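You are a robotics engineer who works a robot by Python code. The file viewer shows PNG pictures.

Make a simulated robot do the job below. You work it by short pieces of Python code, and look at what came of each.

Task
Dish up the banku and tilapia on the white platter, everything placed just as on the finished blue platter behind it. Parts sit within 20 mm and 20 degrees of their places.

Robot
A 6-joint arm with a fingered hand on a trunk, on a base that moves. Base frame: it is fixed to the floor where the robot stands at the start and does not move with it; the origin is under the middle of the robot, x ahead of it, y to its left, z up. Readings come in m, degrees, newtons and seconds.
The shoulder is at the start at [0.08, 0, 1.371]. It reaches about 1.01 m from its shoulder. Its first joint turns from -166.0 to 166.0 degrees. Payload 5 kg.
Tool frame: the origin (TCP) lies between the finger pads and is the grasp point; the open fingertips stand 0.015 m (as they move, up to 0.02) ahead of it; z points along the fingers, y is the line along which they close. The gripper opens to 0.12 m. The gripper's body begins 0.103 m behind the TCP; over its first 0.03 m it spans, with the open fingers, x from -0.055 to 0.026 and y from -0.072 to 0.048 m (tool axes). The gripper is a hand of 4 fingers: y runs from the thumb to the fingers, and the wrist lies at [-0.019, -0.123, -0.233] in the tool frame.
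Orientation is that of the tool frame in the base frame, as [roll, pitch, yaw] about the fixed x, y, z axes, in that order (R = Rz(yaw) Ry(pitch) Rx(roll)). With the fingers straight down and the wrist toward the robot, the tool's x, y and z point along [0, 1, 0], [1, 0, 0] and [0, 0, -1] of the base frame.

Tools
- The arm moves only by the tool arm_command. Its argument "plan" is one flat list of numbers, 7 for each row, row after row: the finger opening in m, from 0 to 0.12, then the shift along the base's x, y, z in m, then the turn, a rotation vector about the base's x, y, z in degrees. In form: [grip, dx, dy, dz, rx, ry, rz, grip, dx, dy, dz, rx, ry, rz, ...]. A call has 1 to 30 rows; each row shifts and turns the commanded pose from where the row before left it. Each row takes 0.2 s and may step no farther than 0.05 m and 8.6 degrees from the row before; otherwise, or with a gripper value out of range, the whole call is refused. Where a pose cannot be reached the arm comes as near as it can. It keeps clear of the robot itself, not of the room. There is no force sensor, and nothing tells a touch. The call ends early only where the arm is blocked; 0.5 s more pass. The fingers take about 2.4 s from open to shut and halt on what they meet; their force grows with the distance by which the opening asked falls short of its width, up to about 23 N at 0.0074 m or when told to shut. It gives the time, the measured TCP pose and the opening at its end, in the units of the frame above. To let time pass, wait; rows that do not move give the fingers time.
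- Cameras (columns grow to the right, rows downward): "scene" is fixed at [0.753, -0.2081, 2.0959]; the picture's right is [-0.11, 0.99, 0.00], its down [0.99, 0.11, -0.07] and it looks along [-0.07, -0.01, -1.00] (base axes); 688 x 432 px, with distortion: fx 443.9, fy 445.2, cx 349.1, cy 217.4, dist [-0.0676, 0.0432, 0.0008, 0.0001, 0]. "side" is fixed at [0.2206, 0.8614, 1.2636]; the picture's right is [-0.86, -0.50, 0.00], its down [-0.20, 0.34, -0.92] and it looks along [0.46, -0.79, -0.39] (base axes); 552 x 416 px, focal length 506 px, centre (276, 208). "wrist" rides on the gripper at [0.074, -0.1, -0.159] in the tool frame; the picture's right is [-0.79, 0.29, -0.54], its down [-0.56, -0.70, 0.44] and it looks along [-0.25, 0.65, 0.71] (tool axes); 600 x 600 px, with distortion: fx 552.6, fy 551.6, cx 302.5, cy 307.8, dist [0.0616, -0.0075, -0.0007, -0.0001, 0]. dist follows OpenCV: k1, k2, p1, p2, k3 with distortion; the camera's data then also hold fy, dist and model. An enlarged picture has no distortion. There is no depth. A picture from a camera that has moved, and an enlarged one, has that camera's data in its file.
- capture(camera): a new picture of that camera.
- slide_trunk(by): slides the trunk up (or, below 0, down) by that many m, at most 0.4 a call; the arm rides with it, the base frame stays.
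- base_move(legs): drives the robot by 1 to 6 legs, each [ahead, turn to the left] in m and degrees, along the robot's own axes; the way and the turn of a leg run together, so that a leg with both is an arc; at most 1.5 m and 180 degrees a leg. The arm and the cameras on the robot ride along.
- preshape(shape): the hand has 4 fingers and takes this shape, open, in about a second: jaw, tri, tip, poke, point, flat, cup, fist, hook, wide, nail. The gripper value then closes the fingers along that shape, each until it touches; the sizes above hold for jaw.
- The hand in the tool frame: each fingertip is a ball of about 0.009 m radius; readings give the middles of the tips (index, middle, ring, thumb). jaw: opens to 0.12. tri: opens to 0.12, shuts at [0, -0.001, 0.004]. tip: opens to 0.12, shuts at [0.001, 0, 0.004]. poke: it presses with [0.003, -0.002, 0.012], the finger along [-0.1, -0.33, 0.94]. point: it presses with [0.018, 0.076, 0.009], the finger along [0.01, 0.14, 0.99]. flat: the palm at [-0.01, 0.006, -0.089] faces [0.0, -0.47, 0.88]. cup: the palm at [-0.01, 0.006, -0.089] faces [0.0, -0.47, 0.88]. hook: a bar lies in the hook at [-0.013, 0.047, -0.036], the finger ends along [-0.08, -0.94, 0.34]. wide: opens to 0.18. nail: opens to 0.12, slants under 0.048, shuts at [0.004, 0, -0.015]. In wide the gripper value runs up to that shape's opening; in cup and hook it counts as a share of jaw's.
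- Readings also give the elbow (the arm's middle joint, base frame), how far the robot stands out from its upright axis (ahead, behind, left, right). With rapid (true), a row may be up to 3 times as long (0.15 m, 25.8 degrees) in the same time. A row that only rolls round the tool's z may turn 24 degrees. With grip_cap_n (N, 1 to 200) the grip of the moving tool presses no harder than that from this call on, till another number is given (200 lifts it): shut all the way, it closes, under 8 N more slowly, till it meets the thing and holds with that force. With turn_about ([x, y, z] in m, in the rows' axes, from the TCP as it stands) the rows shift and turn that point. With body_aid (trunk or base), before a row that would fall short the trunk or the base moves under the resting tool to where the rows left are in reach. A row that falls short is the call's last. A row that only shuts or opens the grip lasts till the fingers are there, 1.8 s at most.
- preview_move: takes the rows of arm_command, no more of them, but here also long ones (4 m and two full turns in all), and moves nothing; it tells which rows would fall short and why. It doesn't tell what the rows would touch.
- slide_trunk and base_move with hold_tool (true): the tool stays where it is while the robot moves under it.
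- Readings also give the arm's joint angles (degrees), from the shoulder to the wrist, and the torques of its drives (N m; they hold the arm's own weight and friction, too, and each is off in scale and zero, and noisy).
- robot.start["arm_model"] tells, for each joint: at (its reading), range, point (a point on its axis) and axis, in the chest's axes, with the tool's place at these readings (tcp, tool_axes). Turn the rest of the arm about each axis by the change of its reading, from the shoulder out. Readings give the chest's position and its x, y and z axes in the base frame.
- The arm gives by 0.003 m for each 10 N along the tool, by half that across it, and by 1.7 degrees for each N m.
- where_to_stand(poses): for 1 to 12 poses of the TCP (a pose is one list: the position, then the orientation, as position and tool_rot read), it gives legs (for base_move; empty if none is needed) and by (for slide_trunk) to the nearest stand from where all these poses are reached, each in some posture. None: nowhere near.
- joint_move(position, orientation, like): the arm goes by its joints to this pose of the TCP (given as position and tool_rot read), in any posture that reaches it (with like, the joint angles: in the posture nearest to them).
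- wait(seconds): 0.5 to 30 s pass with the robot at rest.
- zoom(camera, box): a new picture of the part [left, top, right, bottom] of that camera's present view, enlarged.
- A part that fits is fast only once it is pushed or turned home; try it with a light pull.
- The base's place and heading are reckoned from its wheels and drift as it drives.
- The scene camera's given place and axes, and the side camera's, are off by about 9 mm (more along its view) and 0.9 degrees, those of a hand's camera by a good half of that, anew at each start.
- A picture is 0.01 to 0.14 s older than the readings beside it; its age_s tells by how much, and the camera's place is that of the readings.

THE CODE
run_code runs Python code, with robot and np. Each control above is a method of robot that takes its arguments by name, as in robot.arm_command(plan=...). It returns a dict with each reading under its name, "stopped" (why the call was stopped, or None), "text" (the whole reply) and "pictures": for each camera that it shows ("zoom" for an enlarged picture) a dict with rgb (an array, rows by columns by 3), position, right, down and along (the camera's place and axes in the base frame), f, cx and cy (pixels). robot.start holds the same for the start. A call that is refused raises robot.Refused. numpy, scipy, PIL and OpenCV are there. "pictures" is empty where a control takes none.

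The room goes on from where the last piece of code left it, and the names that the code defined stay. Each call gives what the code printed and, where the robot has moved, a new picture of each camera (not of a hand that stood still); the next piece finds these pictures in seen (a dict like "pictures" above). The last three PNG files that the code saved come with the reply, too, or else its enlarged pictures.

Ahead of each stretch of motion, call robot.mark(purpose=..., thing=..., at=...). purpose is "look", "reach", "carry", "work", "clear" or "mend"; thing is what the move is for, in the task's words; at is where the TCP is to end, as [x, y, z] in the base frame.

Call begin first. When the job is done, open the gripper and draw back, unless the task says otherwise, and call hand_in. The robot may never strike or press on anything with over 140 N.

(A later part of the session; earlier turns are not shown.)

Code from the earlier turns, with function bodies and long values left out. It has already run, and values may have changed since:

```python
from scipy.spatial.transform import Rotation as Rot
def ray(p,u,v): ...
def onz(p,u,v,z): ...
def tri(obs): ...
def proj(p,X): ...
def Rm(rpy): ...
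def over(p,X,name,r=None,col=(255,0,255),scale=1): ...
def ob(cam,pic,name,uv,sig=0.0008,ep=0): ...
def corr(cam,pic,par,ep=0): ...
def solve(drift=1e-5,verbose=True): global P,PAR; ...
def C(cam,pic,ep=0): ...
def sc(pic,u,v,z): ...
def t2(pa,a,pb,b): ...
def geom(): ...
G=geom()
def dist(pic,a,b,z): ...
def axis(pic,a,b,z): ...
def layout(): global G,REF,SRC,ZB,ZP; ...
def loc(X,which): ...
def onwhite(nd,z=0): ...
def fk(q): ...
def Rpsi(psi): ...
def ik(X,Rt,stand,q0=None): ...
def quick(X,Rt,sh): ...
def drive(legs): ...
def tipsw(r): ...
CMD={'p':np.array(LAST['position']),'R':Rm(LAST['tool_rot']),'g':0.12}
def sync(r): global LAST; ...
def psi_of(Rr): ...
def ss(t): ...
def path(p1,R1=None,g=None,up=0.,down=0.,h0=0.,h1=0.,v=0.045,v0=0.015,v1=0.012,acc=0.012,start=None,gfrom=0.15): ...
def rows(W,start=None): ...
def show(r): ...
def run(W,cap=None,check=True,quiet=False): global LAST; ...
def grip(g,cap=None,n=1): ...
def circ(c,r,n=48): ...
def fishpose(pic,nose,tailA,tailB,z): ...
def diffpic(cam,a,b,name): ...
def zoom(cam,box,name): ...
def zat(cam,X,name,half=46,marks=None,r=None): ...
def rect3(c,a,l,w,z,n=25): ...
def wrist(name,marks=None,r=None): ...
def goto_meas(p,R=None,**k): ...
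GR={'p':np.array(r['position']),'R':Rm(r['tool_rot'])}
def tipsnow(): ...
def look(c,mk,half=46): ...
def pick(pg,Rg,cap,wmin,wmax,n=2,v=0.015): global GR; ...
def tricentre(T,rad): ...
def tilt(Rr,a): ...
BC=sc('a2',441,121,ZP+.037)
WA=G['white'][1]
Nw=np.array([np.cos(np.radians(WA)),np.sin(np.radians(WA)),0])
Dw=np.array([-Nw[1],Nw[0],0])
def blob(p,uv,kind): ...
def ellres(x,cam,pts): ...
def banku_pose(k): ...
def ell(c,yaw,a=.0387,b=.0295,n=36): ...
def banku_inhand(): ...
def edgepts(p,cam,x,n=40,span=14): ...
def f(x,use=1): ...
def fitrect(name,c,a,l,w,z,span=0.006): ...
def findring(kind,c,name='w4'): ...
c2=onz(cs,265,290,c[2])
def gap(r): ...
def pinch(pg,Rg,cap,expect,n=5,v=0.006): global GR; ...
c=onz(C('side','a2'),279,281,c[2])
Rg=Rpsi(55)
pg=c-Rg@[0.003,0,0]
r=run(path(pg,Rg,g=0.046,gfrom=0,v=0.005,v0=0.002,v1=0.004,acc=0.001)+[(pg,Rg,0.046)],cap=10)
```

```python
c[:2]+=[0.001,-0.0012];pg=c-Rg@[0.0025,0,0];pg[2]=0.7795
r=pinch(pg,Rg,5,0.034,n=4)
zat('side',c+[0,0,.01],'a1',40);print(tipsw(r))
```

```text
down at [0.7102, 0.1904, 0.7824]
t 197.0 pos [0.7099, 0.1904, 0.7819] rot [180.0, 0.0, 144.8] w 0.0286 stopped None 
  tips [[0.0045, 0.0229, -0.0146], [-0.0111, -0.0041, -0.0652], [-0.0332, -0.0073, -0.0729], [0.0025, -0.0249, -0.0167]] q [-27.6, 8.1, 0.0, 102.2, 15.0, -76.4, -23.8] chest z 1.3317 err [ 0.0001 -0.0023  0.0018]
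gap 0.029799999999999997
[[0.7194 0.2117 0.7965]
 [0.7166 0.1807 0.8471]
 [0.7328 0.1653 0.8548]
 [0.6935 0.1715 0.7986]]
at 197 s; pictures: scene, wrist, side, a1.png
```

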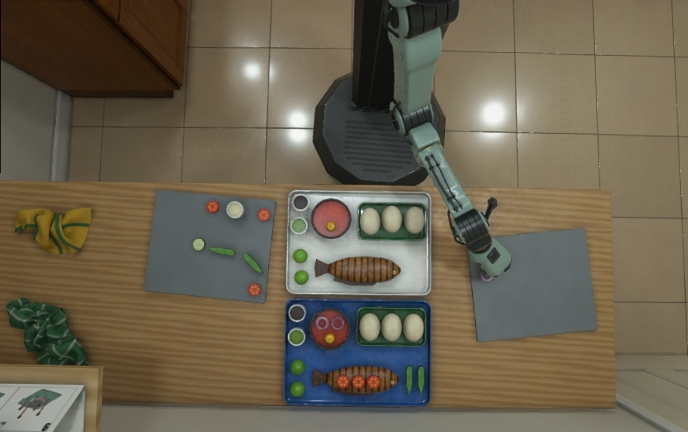

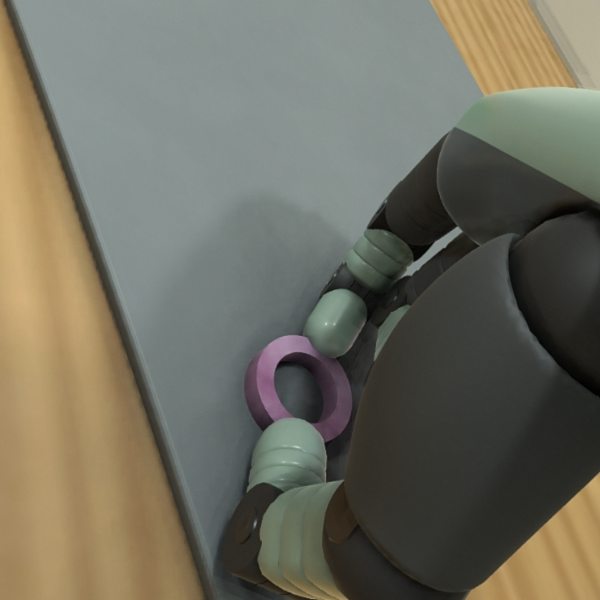

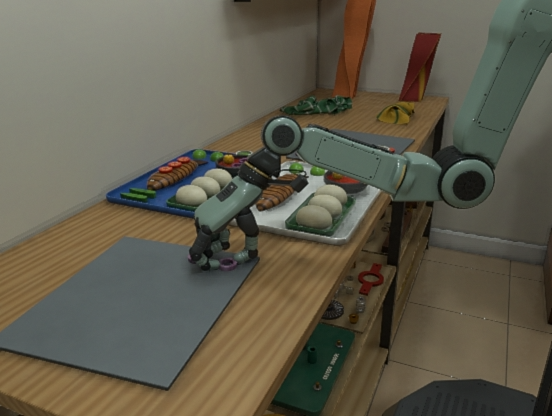

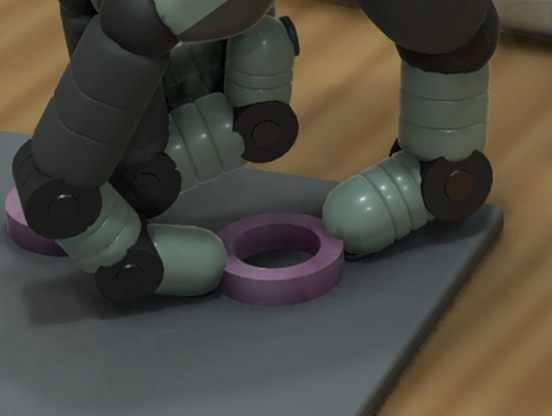

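```python
robot.mark(purpose='carry',thing='onion ring',at=[float(BC[0]-0.014),float(BC[1]-0.024),0.812])
r=run(path(CMD['p']+[0,0,0.028],v=0.008,v0=0.006,acc=0.005))
zat('side',c+[0,0,.02],'a2',40);print(gap(r))
```

```text
t 198.4 pos [0.7101, 0.1904, 0.8091] rot [-179.8, 0.0, 144.8] w 0.0269 stopped None 
  tips [[0.003, 0.0221, -0.0139], [-0.0118, -0.0034, -0.067], [-0.0337, -0.0066, -0.0763], [0.0025, -0.0249, -0.0167]] q [-27.6, 9.1, 0.0, 105.5, 14.7, -80.6, -22.6] chest z 1.3317 err [ 0.0003 -0.0023  0.001 ]
0.029
at 198 s; pictures: scene, wrist, side, a2.png
```

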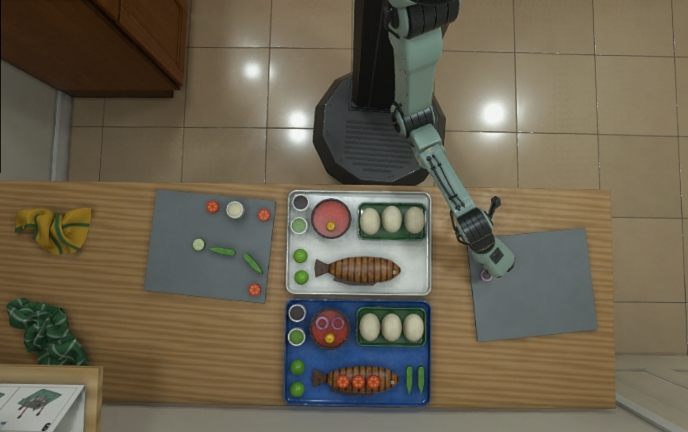

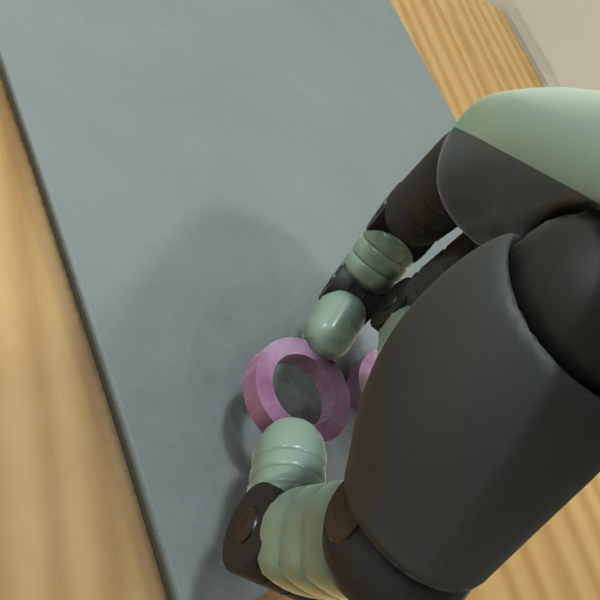

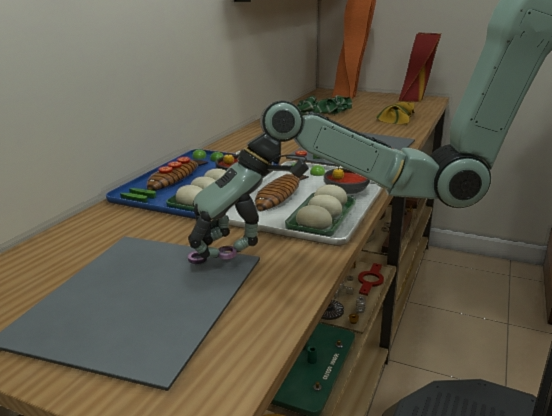

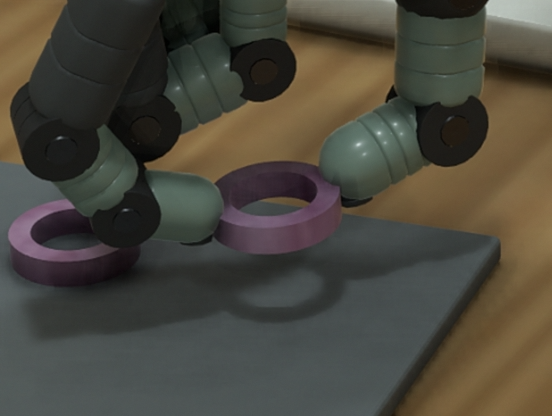

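```python
ZS=0.8133
BC=sc('wp',219.5,146.5,ZP+.037);print(BC)
ihO=np.array([0.003,-0.0013,0])
T=np.r_[BC[:2],ZS]-0.0155*Nw-0.0215*Dw;Rt=Rpsi(WA-22);tgt=T-Rt@ihO-0.0015*Nw;tgt[2]=ZS+0.004-0.005
r=run(path(tgt+[0,0,0.02],Rt,up=0.015,h0=0.06,h1=0.06,v=0.036,v0=0.008,v1=0.008,acc=0.006));print(gap(r))
mk=np.vstack([circ(T+[0,0,.024+.0095],.018,24),circ(BC,.053)])
wrist('w4',mk);zat('side',T+[0,0,.02],'a2',40,mk)
```

```text
[ 0.6674 -0.2682  0.8216]
t 202.9 pos [0.6541, -0.2974, 0.832] rot [-179.9, -0.1, 74.3] w 0.0269 stopped None 
  tips [[0.0042, 0.0224, -0.0152], [-0.0118, -0.0034, -0.067], [-0.0337, -0.0066, -0.0763], [0.004, -0.0254, -0.0164]] q [33.7, -8.9, 0.0, 130.1, 9.3, -85.3, -13.2] chest z 1.3317 err [ 0.0008 -0.0027 -0.0003]
0.029799999999999997
at 203 s; pictures: scene, wrist, side, w4.png, a2.png
```

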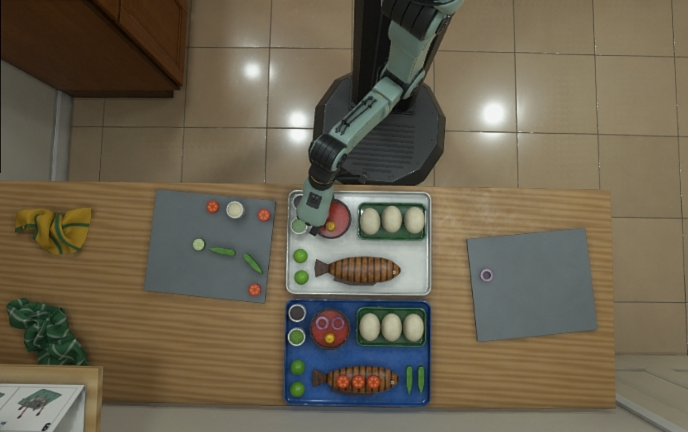

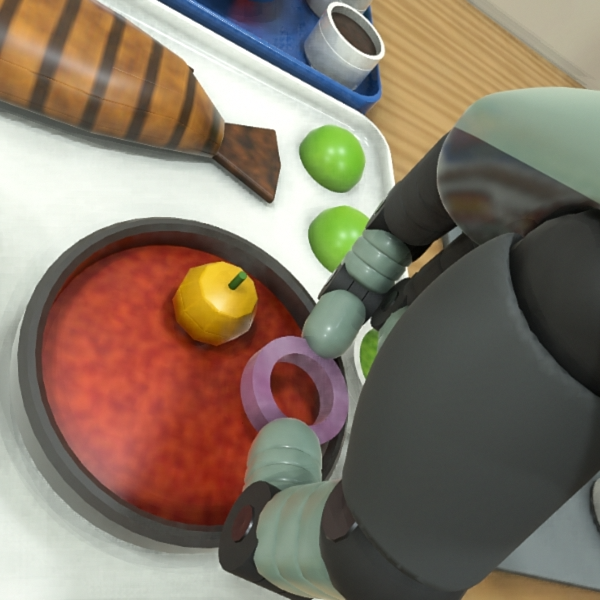

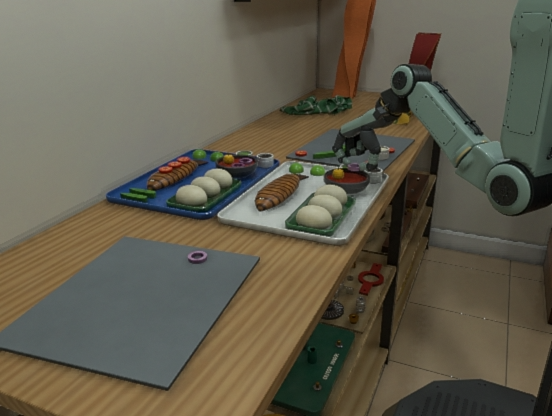

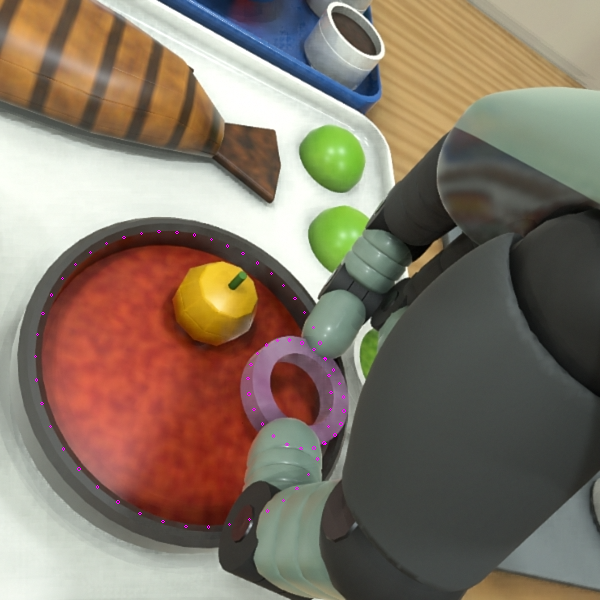

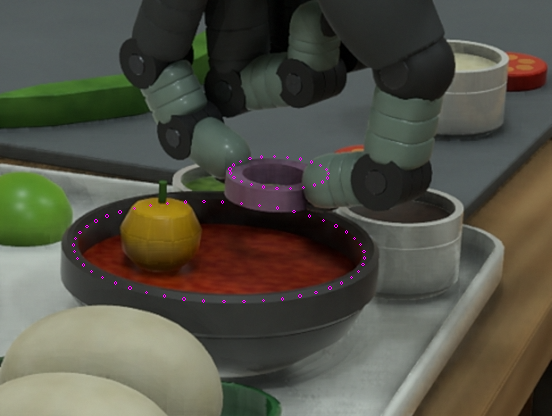

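```python
r=run(path(tgt+[0,0.001,0.001],Rt,v=0.008,v1=0.004))
zat('side',T+[0,0,.02],'a2',40)
robot.mark(purpose='clear',thing='onion ring',at=[float(tgt[0]),float(tgt[1]),0.85])
r=grip(0.040,cap=10)
To1=T.copy()
c=SRC['on2'].copy();c[2]=ZB+.0095;Rg=Rpsi(25);pg=c-Rg@[0.003,0,0];pg[2]=0.803
robot.mark(purpose='reach',thing='second onion ring',at=[float(pg[0]),float(pg[1]),0.782])
r=run(path(pg,Rg,g=0.046,up=0.03,h0=0.04,h1=0.09))
wrist('w4',circ(c,.018,24));p=zoom('scene',[290,185,370,245],'wp');over(C('scene',p),np.vstack([circ(To1+[0,0,.0095],.018,24),circ(BC,.058)]),'wp')
```

```text
t 203.8 pos [0.6546, -0.2954, 0.8122] rot [-179.9, 0.0, 74.3] w 0.0269 stopped None 
  tips [[0.0042, 0.0224, -0.0152], [-0.0118, -0.0034, -0.067], [-0.0337, -0.0066, -0.0763], [0.0031, -0.0252, -0.0165]] q [33.4, -10.1, 0.0, 127.8, 9.1, -81.8, -13.5] chest z 1.3318 err [ 0.0013 -0.0017 -0.0011]
t 205.3 pos [0.6552, -0.2942, 0.815] rot [-179.8, 0.0, 74.3] w 0.0419 stopped None 
  tips [[0.0029, 0.0283, -0.0152], [-0.0112, -0.0052, -0.0564], [-0.0332, -0.0079, -0.0662], [0.0029, -0.0309, -0.0167]] q [33.3, -10.0, 0.0, 127.8, 9.0, -82.1, -13.4] chest z 1.3317 err [ 0.0019 -0.0005  0.0017]
t 209.2 pos [0.7747, 0.1967, 0.803] rot [180.0, 0.3, 114.8] w 0.046 stopped None 
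  tips [[0.0027, 0.032, -0.0147], [-0.0114, -0.0047, -0.0544], [-0.0322, -0.0089, -0.0649], [0.0028, -0.0336, -0.0168]] q [-31.8, 14.0, 0.0, 97.7, -6.1, -75.2, 9.0] chest z 1.3317 err [ 0.0013 -0.0014  0.    ]
at 209 s; pictures: scene, wrist, side, a2.png, w4.png, wp.png
```

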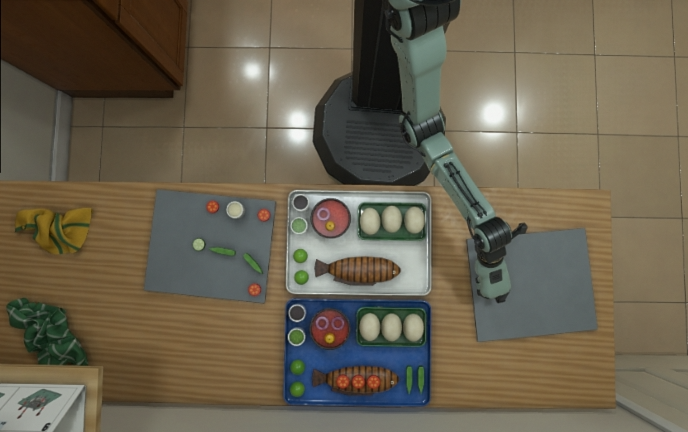

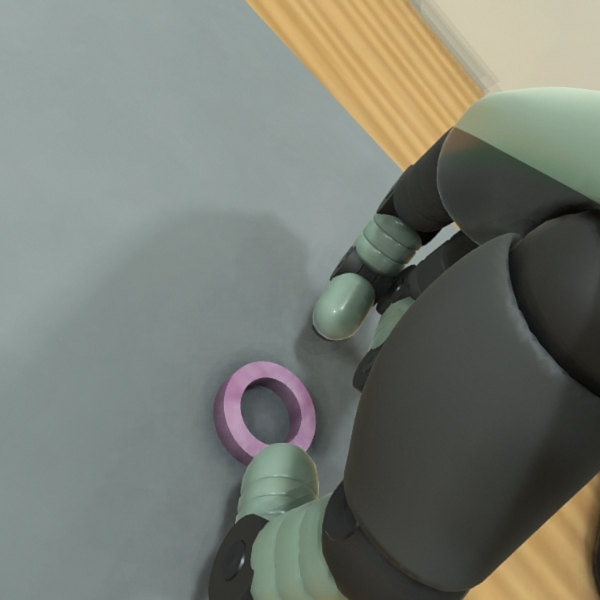

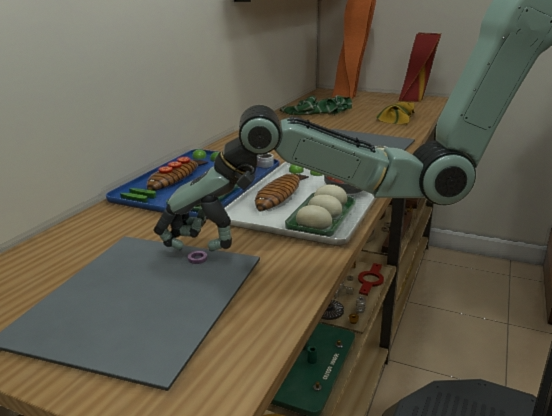

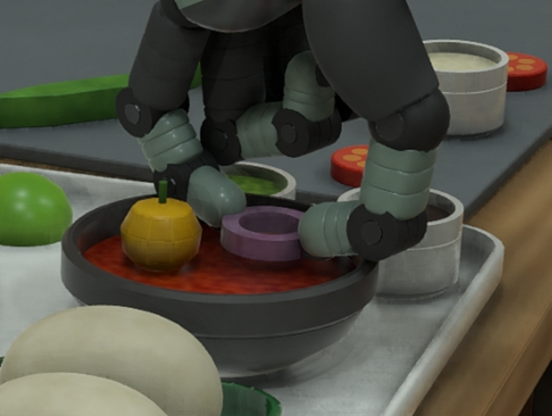

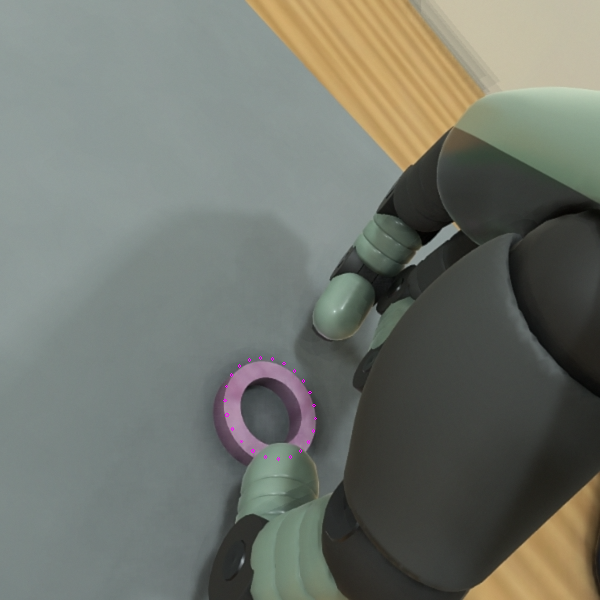

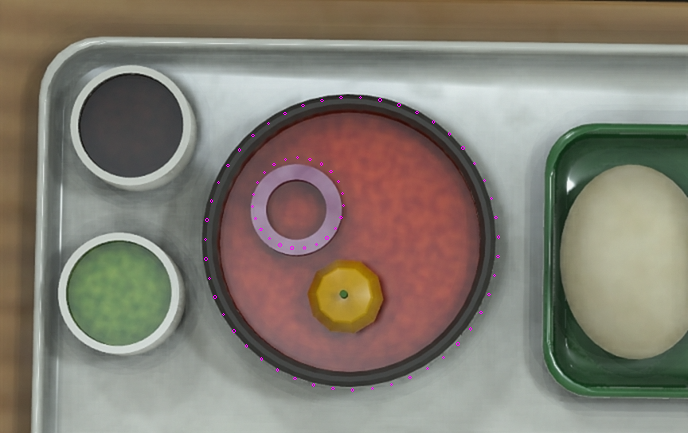

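```python
pg=c-Rg@[0.0025,0,0];pg[2]=0.7798
r=pinch(pg,Rg,5,0.034,n=4);assert 0.024<gap(r)<0.036
BC=sc('wp',349,240,ZP+.037);print(BC)
ihO=np.array([0.003,(GR['tips'][0,1]+GR['tips'][3,1])/2,0])
T=np.r_[BC[:2],ZS]-0.0155*Nw+0.022*Dw;Rt=Rpsi(WA+24);tgt=T-Rt@ihO-0.003*Nw;tgt[2]=ZS+0.007-0.005
robot.mark(purpose='carry',thing='second onion ring',at=[float(v) for v in tgt])
r=run(path(CMD['p']+[0,0,0.024],v=0.008,v0=0.006,v1=0.016,acc=0.005));assert 0.024<gap(r)<0.036
r=run(path(tgt+[0,0,0.02],Rt,up=0.015,h0=0.06,h1=0.07,v=0.036,v0=0.008,v1=0.008,acc=0.006));print(gap(r))
mk=np.vstack([circ(T+[0,0,.027+.0095],.018,24),circ(BC,.053)])
wrist('w4',mk);zat('side',T+[0,0,.02],'a2',40,mk)
```

```text
down at [0.7741, 0.1986, 0.783]
t 212.1 pos [0.7738, 0.1973, 0.7807] rot [179.7, 0.0, 114.8] w 0.0298 stopped None 
  tips [[0.0037, 0.0228, -0.0154], [-0.0115, -0.0038, -0.0662], [-0.0338, -0.0065, -0.074], [0.0034, -0.0253, -0.0164]] q [-32.0, 13.2, 0.0, 95.2, -6.3, -71.6, 9.7] chest z 1.3317 err [ 0.0015 -0.0022  0.0009]
gap 0.030100000000000005
[ 0.6664 -0.2694  0.8216]
t 213.3 pos [0.7737, 0.1986, 0.8041] rot [179.8, 0.1, 114.8] w 0.0277 stopped None 
  tips [[0.0037, 0.0228, -0.0154], [-0.0105, -0.0032, -0.0674], [-0.0332, -0.0064, -0.0758], [0.0027, -0.0251, -0.0161]] q [-32.0, 13.9, 0.0, 98.2, -6.2, -75.4, 9.3] chest z 1.3317 err [ 0.0014 -0.0009  0.0003]
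t 217.9 pos [0.6489, -0.2529, 0.8356] rot [180.0, 0.1, 120.1] w 0.0275 stopped None 
  tips [[0.0037, 0.0228, -0.0154], [-0.0105, -0.0032, -0.0674], [-0.0332, -0.0064, -0.0758], [0.0027, -0.0251, -0.0161]] q [39.1, -2.5, 0.0, 124.2, 34.4, -102.5, -53.1] chest z 1.3317 err [ 0.0008 -0.0014  0.0003]
0.0299
at 218 s; pictures: scene, wrist, side, w4.png, a2.png
```

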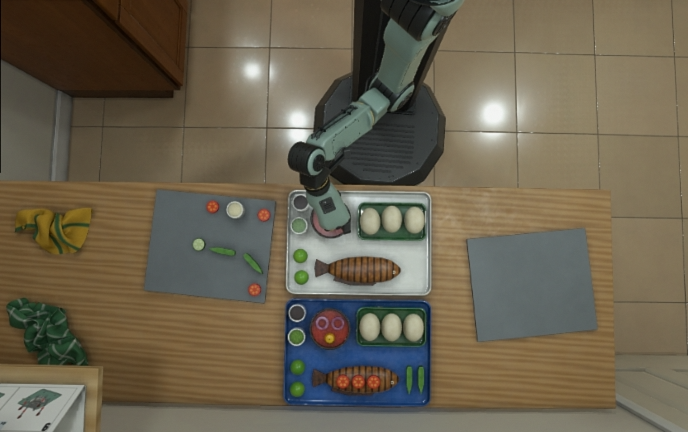

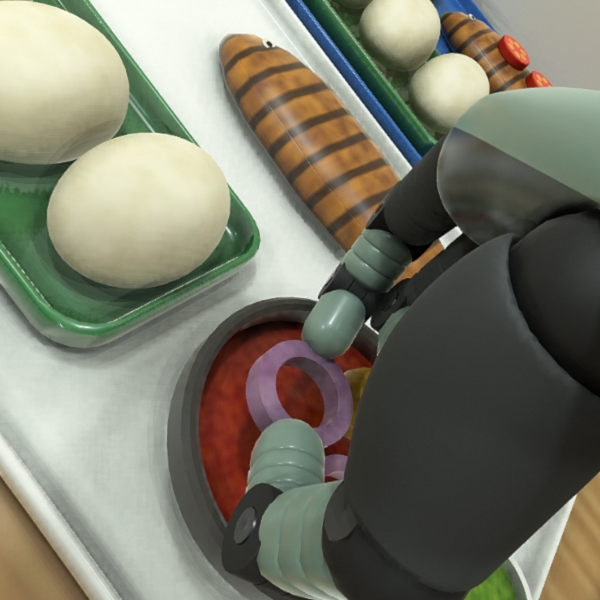

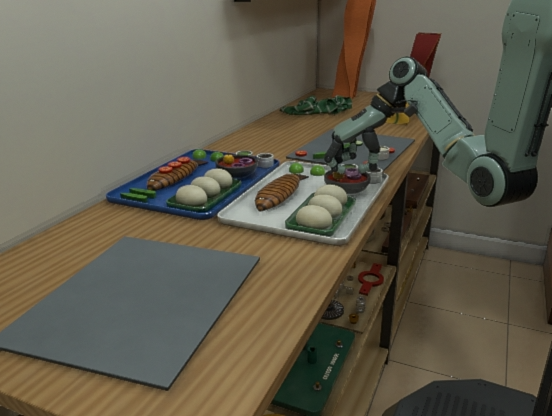

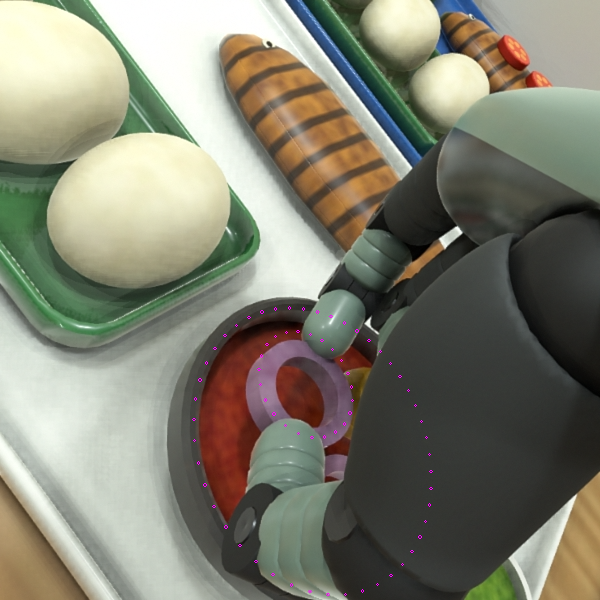

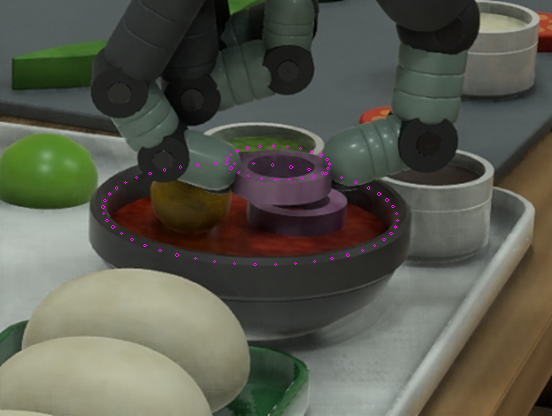

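```python
r=run(path(tgt+[0.001,0.0005,-0.0005],Rt,v=0.008,v1=0.004))
robot.mark(purpose='clear',thing='second onion ring',at=[float(tgt[0]),float(tgt[1]),0.85])
r=grip(0.040,cap=10)
To2=T.copy()
fw=fishpose('white3',(494,312),(201,273),(197,335),ZP);fb=fishpose('b3',(512,212),(146,167),(142,246),ZP);print(loc(fw[0],'white'),fw[1]-WA,loc(fb[0],'blue'),fb[1]-G['blue'][1])
Qf=Rot.from_euler('z',fw[1]-fb[1],degrees=True).as_matrix()
TT3={k:fw[0]+Qf@(REF[k]-fb[0]) for k in ('t1','t2','t3')};print(TT3,[P[k][2]-P['tomA'][2] for k in ('Bt1','Bt2','Bt3')])
c=SRC['tomA'].copy();Rg=Rpsi(0);pg=c-Rg@[0.003,0,0];pg[2]=0.805
robot.mark(purpose='reach',thing='tomato slice',at=[float(pg[0]),float(pg[1]),0.782])
r=run(path(pg,Rg,g=0.046,up=0.035,h0=0.03,h1=0.08,v=0.04))
wrist('w4',circ(c,.018,24));p=zoom('scene',[290,185,370,245],'wp');over(C('scene',p),np.vstack([circ(To2+[0,0,.0095],.018,24),circ(BC,.058)]),'wp')
```

```text
t 219.0 pos [0.65, -0.253, 0.8152] rot [180.0, 0.2, 120.1] w 0.0275 stopped None 
  tips [[0.0037, 0.0228, -0.0154], [-0.0105, -0.0032, -0.0674], [-0.0332, -0.0064, -0.0758], [0.0027, -0.0251, -0.0161]] q [38.9, -3.6, 0.0, 121.6, 33.9, -99.4, -55.1] chest z 1.3317 err [ 0.0009 -0.002   0.0004]
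t 220.5 pos [0.6503, -0.2529, 0.8153] rot [-179.9, 0.2, 120.1] w 0.0404 stopped None 
  tips [[0.0029, 0.029, -0.0137], [-0.0112, -0.0046, -0.0558], [-0.0322, -0.0091, -0.066], [0.0033, -0.0312, -0.0168]] q [38.8, -3.5, 0.0, 121.7, 33.8, -99.4, -55.0] chest z 1.3317 err [ 0.0012 -0.0019  0.0005]
[ 0.0777 -0.0019] 89.29023720404727 [ 0.0745 -0.0028] 90.14306331726917
{'t1': array([ 0.8047, -0.2108,  0.8246]), 't2': array([ 0.8006, -0.1678,  0.8246]), 't3': array([ 0.7965, -0.1249,  0.8246])} [np.float64(0.02777395689433182), np.float64(0.027658596145832104), np.float64(0.02821664559657544)]
t 223.1 pos [0.6796, -0.4713, 0.8056] rot [-180.0, -0.1, 89.9] w 0.0467 stopped None 
  tips [[0.0023, 0.032, -0.0148], [-0.0112, -0.0046, -0.0558], [-0.0331, -0.0089, -0.0653], [0.003, -0.0328, -0.0156]] q [55.4, 11.4, 0.0, 101.6, 28.7, -88.7, -47.0] chest z 1.3317 err [ 0.0005 -0.0023  0.0006]
at 223 s; pictures: scene, wrist, side, w4.png, wp.png
```

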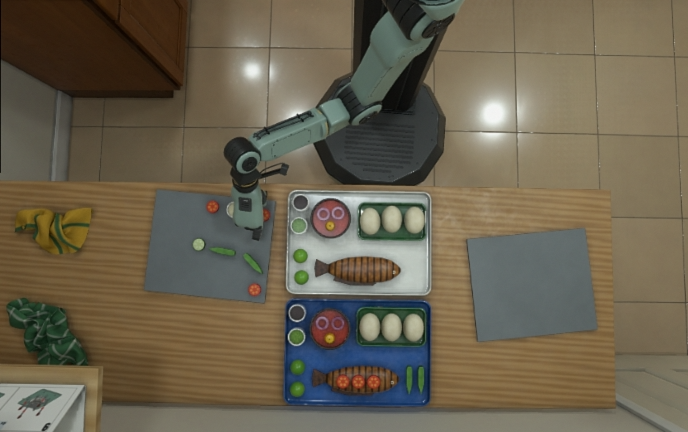

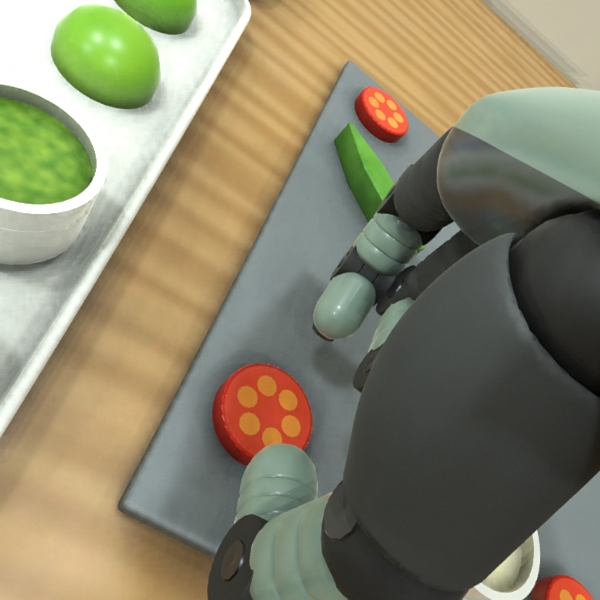

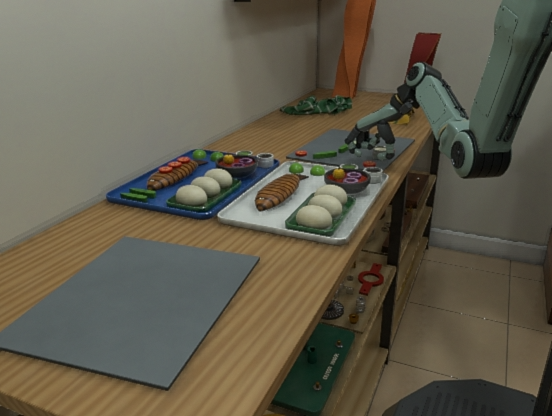

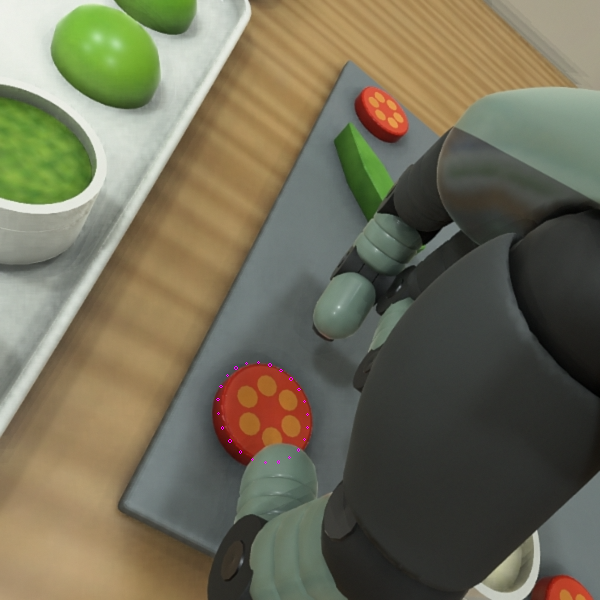

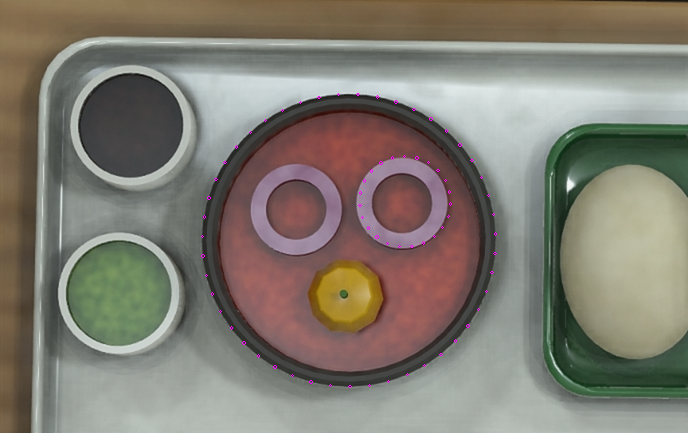

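```python
def tomato_carry(c,Rg,key,h0=0.05,h1=0.06):
    global T,tgt,Rt
    pg=c-Rg@[0.003,0,0];pg[2]=0.7795
    r=pinch(pg,Rg,5,0.034,n=4);assert 0.024<gap(r)<0.036
    ih=np.array([GR['tips'][[0,3],0].mean(),GR['tips'][[0,3],1].mean(),0])
    T=TT3[key].copy();Rt=Rpsi(WA);tgt=T-Rt@ih-0.0015*Nw;tgt[2]=GR['p'][2]+0.028
    robot.mark(purpose='carry',thing='tomato slice',at=[float(v) for v in tgt])
    r=run(path(CMD['p']+[0,0,0.024],v=0.008,v0=0.006,v1=0.016,acc=0.005),quiet=True);assert 0.024<gap(r)<0.036
    r=run(path(tgt+[0,0,0.02],Rt,up=0.015,h0=h0,h1=h1,v=0.036,v0=0.008,v1=0.008,acc=0.006));print(gap(r))
    mk=np.vstack([circ(T+[0,0,.02],.018,24),circ(T-[0,0,.009],.018,12)])
    wrist('w4',mk);zat('side',T+[0,0,.01],'a2',40,mk)
tomato_carry(c,Rg,'t3')
```

```text
down at [0.6816, -0.4696, 0.7806]
t 225.8 pos [0.6807, -0.4702, 0.7809] rot [179.9, 0.2, 89.8] w 0.0333 stopped None 
  tips [[0.0038, 0.0244, -0.0161], [-0.0118, -0.0051, -0.0586], [-0.0328, -0.0079, -0.0693], [0.0032, -0.0264, -0.0169]] q [55.1, 10.5, 0.0, 98.9, 28.6, -85.1, -48.7] chest z 1.3317 err [ 0.0019 -0.0029  0.0018]
gap 0.032799999999999996
t 231.0 pos [0.7974, -0.1292, 0.8289] rot [-179.7, 0.3, 96.3] w 0.025 stopped None 
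  tips [[0.0041, 0.0211, -0.0156], [-0.0108, -0.0035, -0.0672], [-0.0332, -0.006, -0.0764], [0.0032, -0.0247, -0.0159]] q [6.5, 5.5, 0.0, 113.9, 5.9, -83.1, -9.1] chest z 1.3317 err [ 0.001  -0.0008 -0.    ]
0.027800000000000002
at 231 s; pictures: scene, wrist, side, w4.png, a2.png
```

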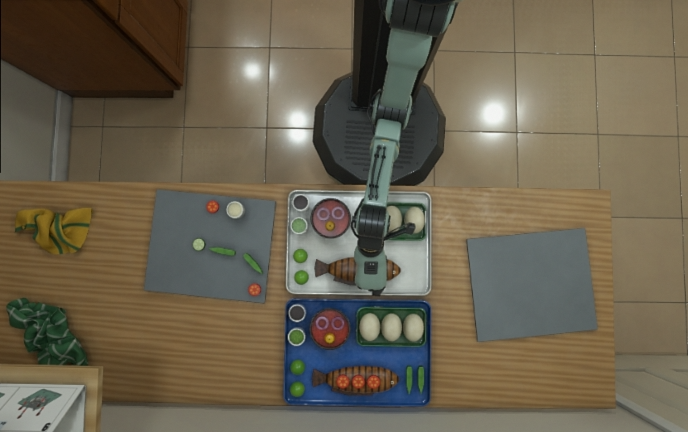

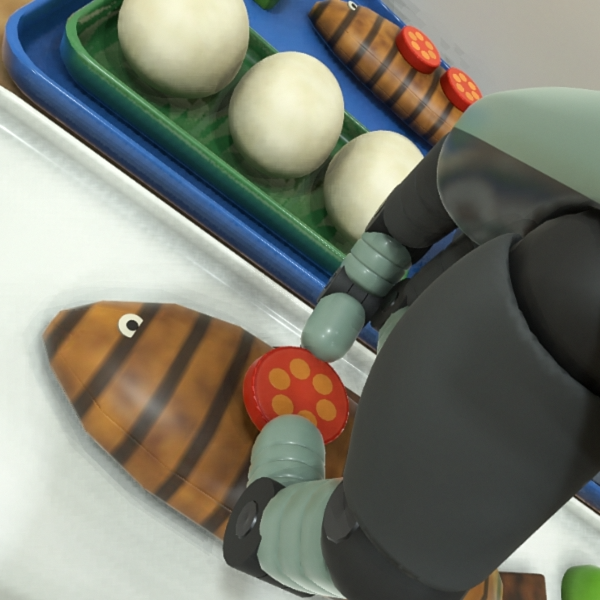

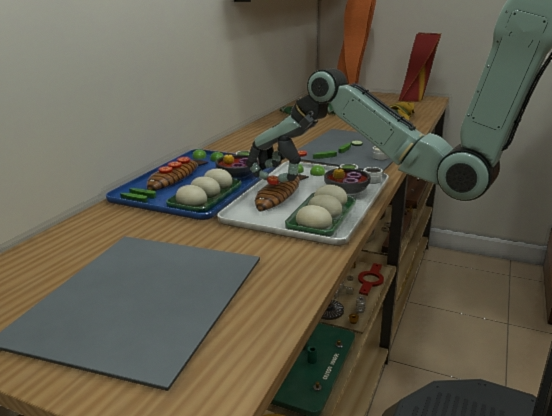

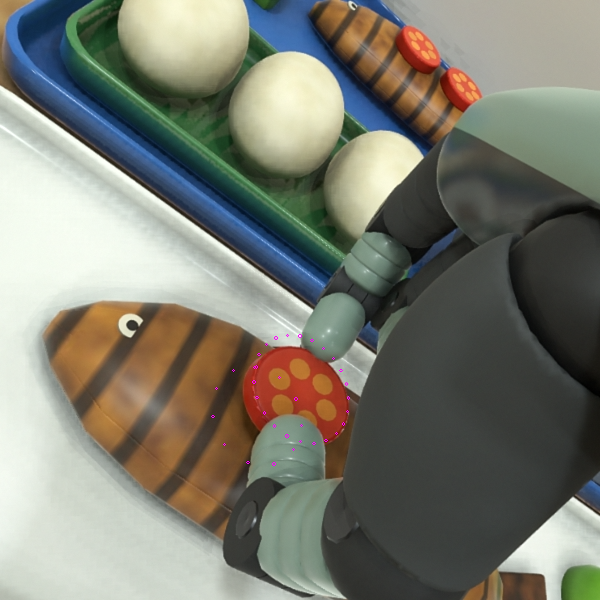

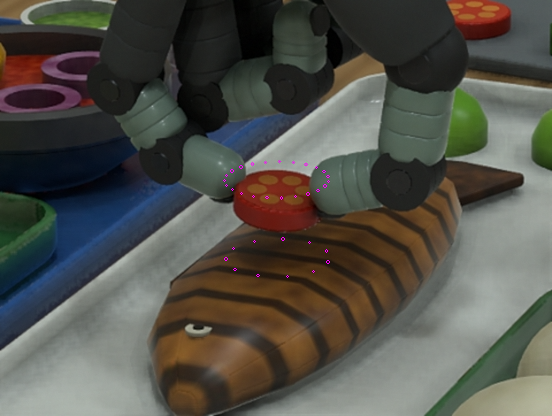

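```python
def tomato_set(dz=0.002,dn=0.0015):
    run(path(tgt+dn*Nw+[0,0,dz],Rt,v=0.008,v1=0.004))
    robot.mark(purpose='clear',thing='tomato slice',at=[float(tgt[0]),float(tgt[1]),0.84])
    grip(0.045,cap=10)
tomato_set()
c=SRC['tomB'].copy();Rg=tilt(Rpsi(-35),-1.5);pg=c-Rg@[0.003,0,-.016];pg[2]=0.805
robot.mark(purpose='reach',thing='second tomato slice',at=[float(pg[0]),float(pg[1]),0.782])
r=run(path(pg,Rg,g=0.046,up=0.025,h0=0.03,h1=0.06,v=0.04))
wrist('w4',circ(c,.018,24));zat('scene',TT3['t2'],'wp',55,np.vstack([circ(v,.018,24) for v in TT3.values()]));zat('side',TT3['t2'],'a2',40)
```

```text
t 231.9 pos [0.7988, -0.1293, 0.8143] rot [-179.7, 0.2, 96.3] w 0.0252 stopped None 
  tips [[0.0041, 0.0211, -0.0156], [-0.0108, -0.0035, -0.0672], [-0.0332, -0.006, -0.0764], [0.0024, -0.0234, -0.0175]] q [6.5, 4.9, 0.0, 111.6, 6.0, -80.3, -9.4] chest z 1.3314 err [ 0.0009 -0.001   0.0034]
t 233.2 pos [0.7978, -0.1288, 0.8109] rot [-179.7, 0.2, 96.3] w 0.044 stopped None 
  tips [[0.0027, 0.0309, -0.0156], [-0.0106, -0.0048, -0.0573], [-0.0328, -0.008, -0.0671], [0.0034, -0.0334, -0.0161]] q [6.5, 4.8, 0.0, 111.5, 6.0, -80.1, -9.4] chest z 1.3316 err [-0.0001 -0.0005 -0.    ]
t 236.2 pos [0.896, -0.4672, 0.8043] rot [178.6, 0.0, 54.8] w 0.0458 stopped None 
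  tips [[0.0032, 0.0323, -0.0147], [-0.0107, -0.0053, -0.0551], [-0.0335, -0.0085, -0.0659], [0.0034, -0.0334, -0.0161]] q [31.6, 28.0, 0.0, 76.0, -4.1, -65.8, 6.4] chest z 1.3316 err [ 0.0007 -0.0015 -0.0007]
at 236 s; pictures: scene, wrist, side, w4.png, wp.png, a2.png
```

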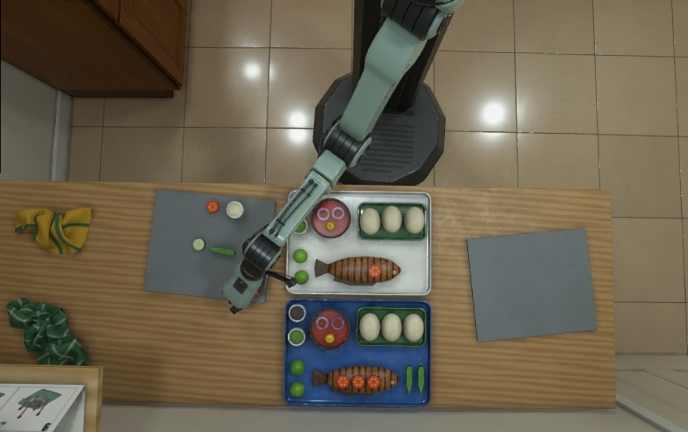

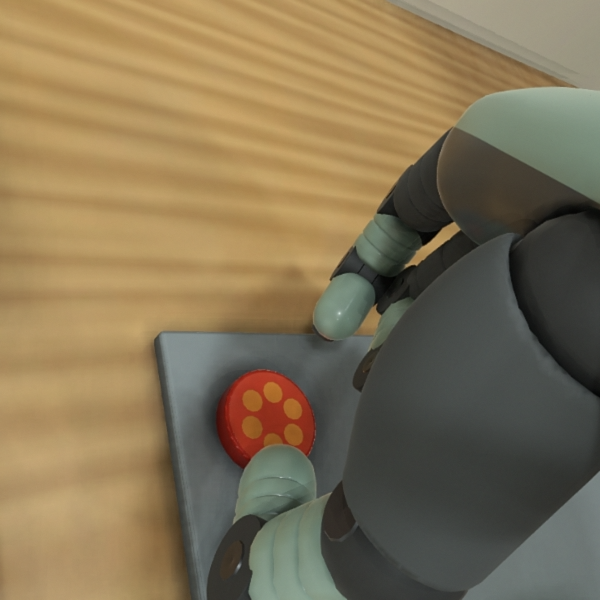

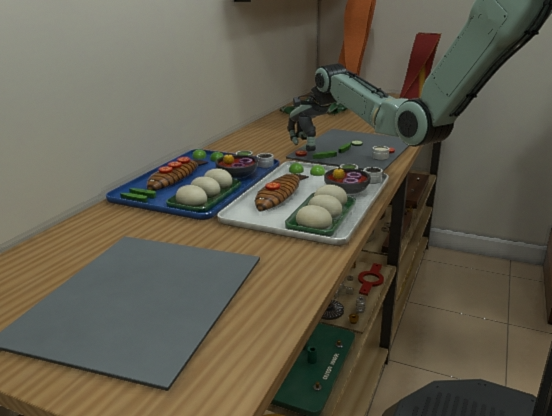

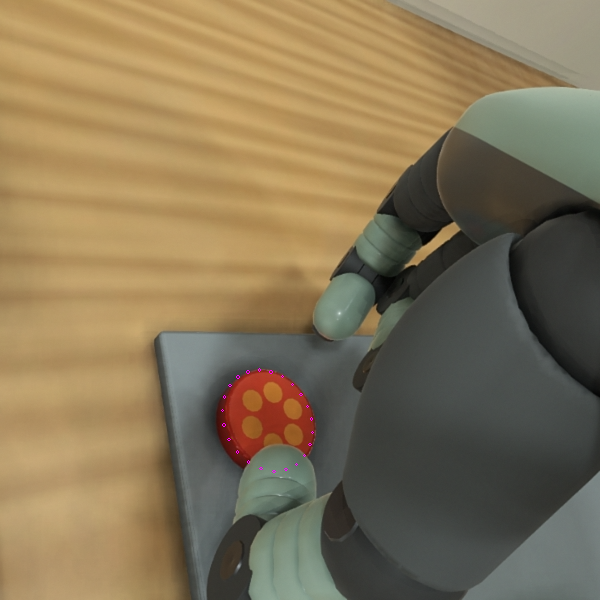

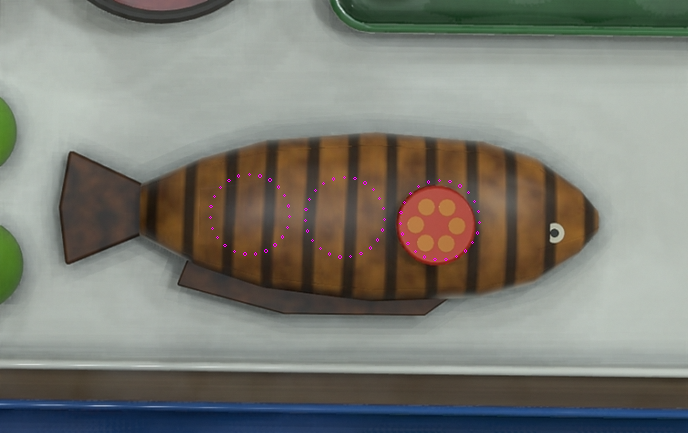

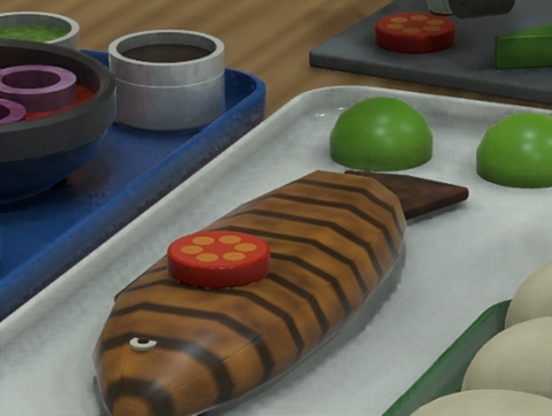

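```python
def tomato_carry(c,Rg,key,h0=0.05,h1=0.06,down=0):
    global T,tgt,Rt,GR
    pg=c-Rg@[0.003,0,-.016];pg[2]=0.7795
    run(goto_meas(pg,Rg,v=0.008,down=down),quiet=True)
    r=grip(0.0,cap=5,n=6);GR={'p':np.array(r['position']),'tips':np.array(r['fingertips'])};assert 0.022<gap(r)<0.035
    ih=np.array([GR['tips'][[0,3],0].mean(),GR['tips'][[0,3],1].mean(),-.016])
    T=TT3[key].copy();Rt=tilt(Rpsi(WA),-1.5);tgt=T-Rt@ih-0.0015*Nw;tgt[2]=GR['p'][2]+0.028
    robot.mark(purpose='carry',thing='tomato slice',at=[float(v) for v in tgt])
    r=run(path(CMD['p']+[0,0,0.024],v=0.008,v0=0.006,v1=0.016,acc=0.005),quiet=True);assert 0.022<gap(r)<0.035
    r=run(path(tgt+[0,0,0.02],Rt,up=0.015,h0=h0,h1=h1,v=0.036,v0=0.008,v1=0.008,acc=0.006));print(gap(r))
    mk=np.vstack([circ(T+[0,0,.02],.017,24),circ(T-[0,0,.009],.017,12)])
    wrist('w4',mk);zat('side',T+[0,0,.01],'a2',40,mk)
tomato_carry(c,tilt(Rpsi(-52),-1.5),'t2',h0=0.03,h1=0.04,down=0.01)
```

```text
t 239.0 pos [0.8958, -0.4654, 0.7816] rot [178.6, 0.2, 38.0] w 0.0283 stopped None 
  tips [[0.0031, 0.0216, -0.0145], [-0.0116, -0.0041, -0.065], [-0.0332, -0.0076, -0.0735], [0.0031, -0.025, -0.0166]] q [27.7, 28.4, 0.0, 71.5, -18.0, -65.8, 29.2] chest z 1.3316 err [ 0.0016 -0.0012  0.0016]
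t 243.9 pos [0.8014, -0.1739, 0.8295] rot [178.8, 0.0, 96.6] w 0.0241 stopped None 
  tips [[0.0044, 0.0211, -0.014], [-0.0109, -0.0043, -0.067], [-0.0335, -0.0056, -0.0756], [0.0037, -0.0232, -0.0158]] q [13.0, 6.0, 0.0, 112.8, 10.5, -81.8, -14.9] chest z 1.3316 err [-0.0002 -0.003  -0.0001]
0.0263
at 244 s; pictures: scene, wrist, side, w4.png, a2.png
```

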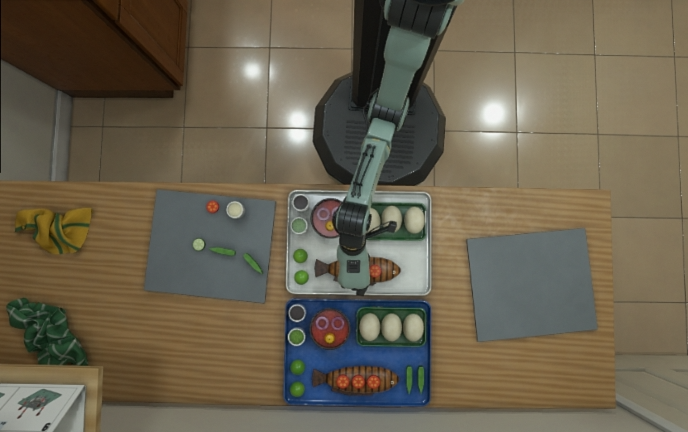

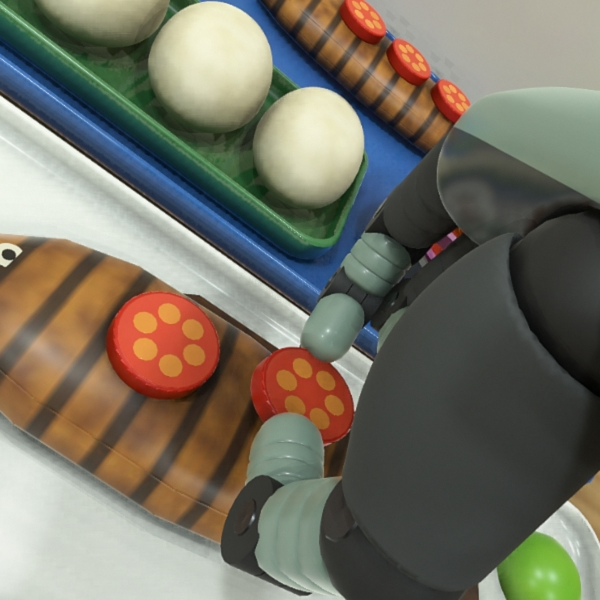

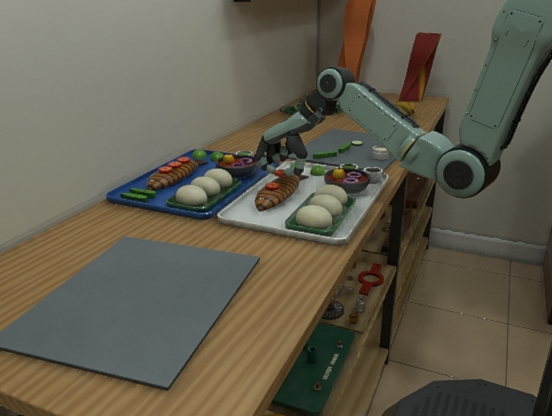

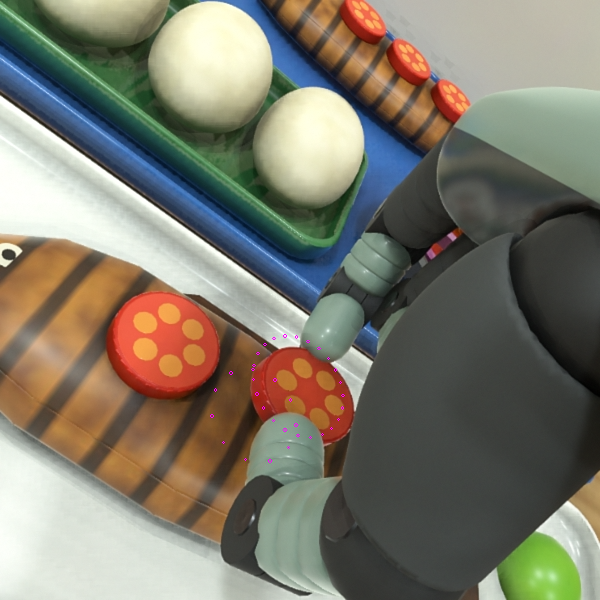

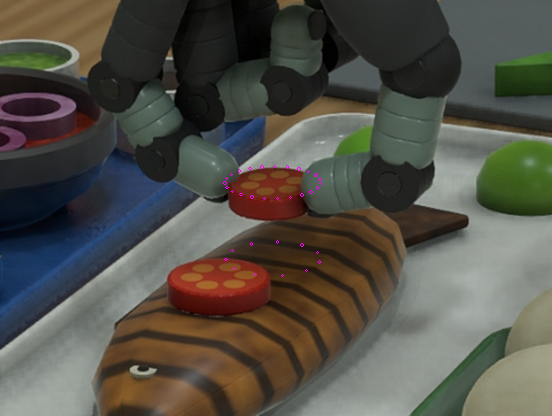

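```python
tgt=tgt+0.004*Dw
tomato_set(dz=0.004,dn=0.001)
c=SRC['tomC'].copy();Rg=tilt(Rpsi(-15),-1.5);pg=c-Rg@[0.003,0,-.016];pg[2]=0.805
robot.mark(purpose='reach',thing='third tomato slice',at=[float(pg[0]),float(pg[1]),0.782])
r=run(path(pg,Rg,g=0.046,up=0.03,h0=0.04,h1=0.10,v=0.045))
wrist('w4',circ(c,.017,24));zat('scene',TT3['t2'],'wp',55,np.vstack([circ(v,.017,24) for v in TT3.values()]));zat('side',TT3['t2'],'a2',40)
```

```text
t 244.7 pos [0.8028, -0.1696, 0.8136] rot [178.8, 0.0, 96.6] w 0.0241 stopped None 
  tips [[0.0044, 0.0211, -0.014], [-0.0109, -0.0043, -0.067], [-0.0335, -0.0056, -0.0756], [0.0037, -0.0232, -0.0158]] q [12.4, 5.1, 0.0, 111.0, 10.2, -79.2, -14.8] chest z 1.3316 err [ 0.0007 -0.0028  0.    ]
t 246.4 pos [0.8029, -0.1698, 0.8137] rot [178.8, -0.1, 96.6] w 0.045 stopped None 
  tips [[0.0031, 0.0318, -0.015], [-0.0107, -0.0035, -0.0557], [-0.0329, -0.0079, -0.066], [0.0033, -0.0334, -0.0161]] q [12.4, 5.1, 0.0, 111.0, 10.2, -79.2, -14.8] chest z 1.3316 err [ 0.0008 -0.003   0.0001]
t 250.0 pos [0.6729, -0.6258, 0.8054] rot [178.5, 0.2, 75.2] w 0.0457 stopped None 
  tips [[0.0031, 0.0318, -0.015], [-0.0107, -0.0035, -0.0557], [-0.0329, -0.0079, -0.066], [0.0033, -0.0334, -0.0161]] q [64.2, 24.3, 0.0, 82.0, 27.4, -78.9, -45.5] chest z 1.3316 err [ 0.0008 -0.0027  0.0004]
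at 250 s; pictures: scene, wrist, side, w4.png, wp.png, a2.png
```

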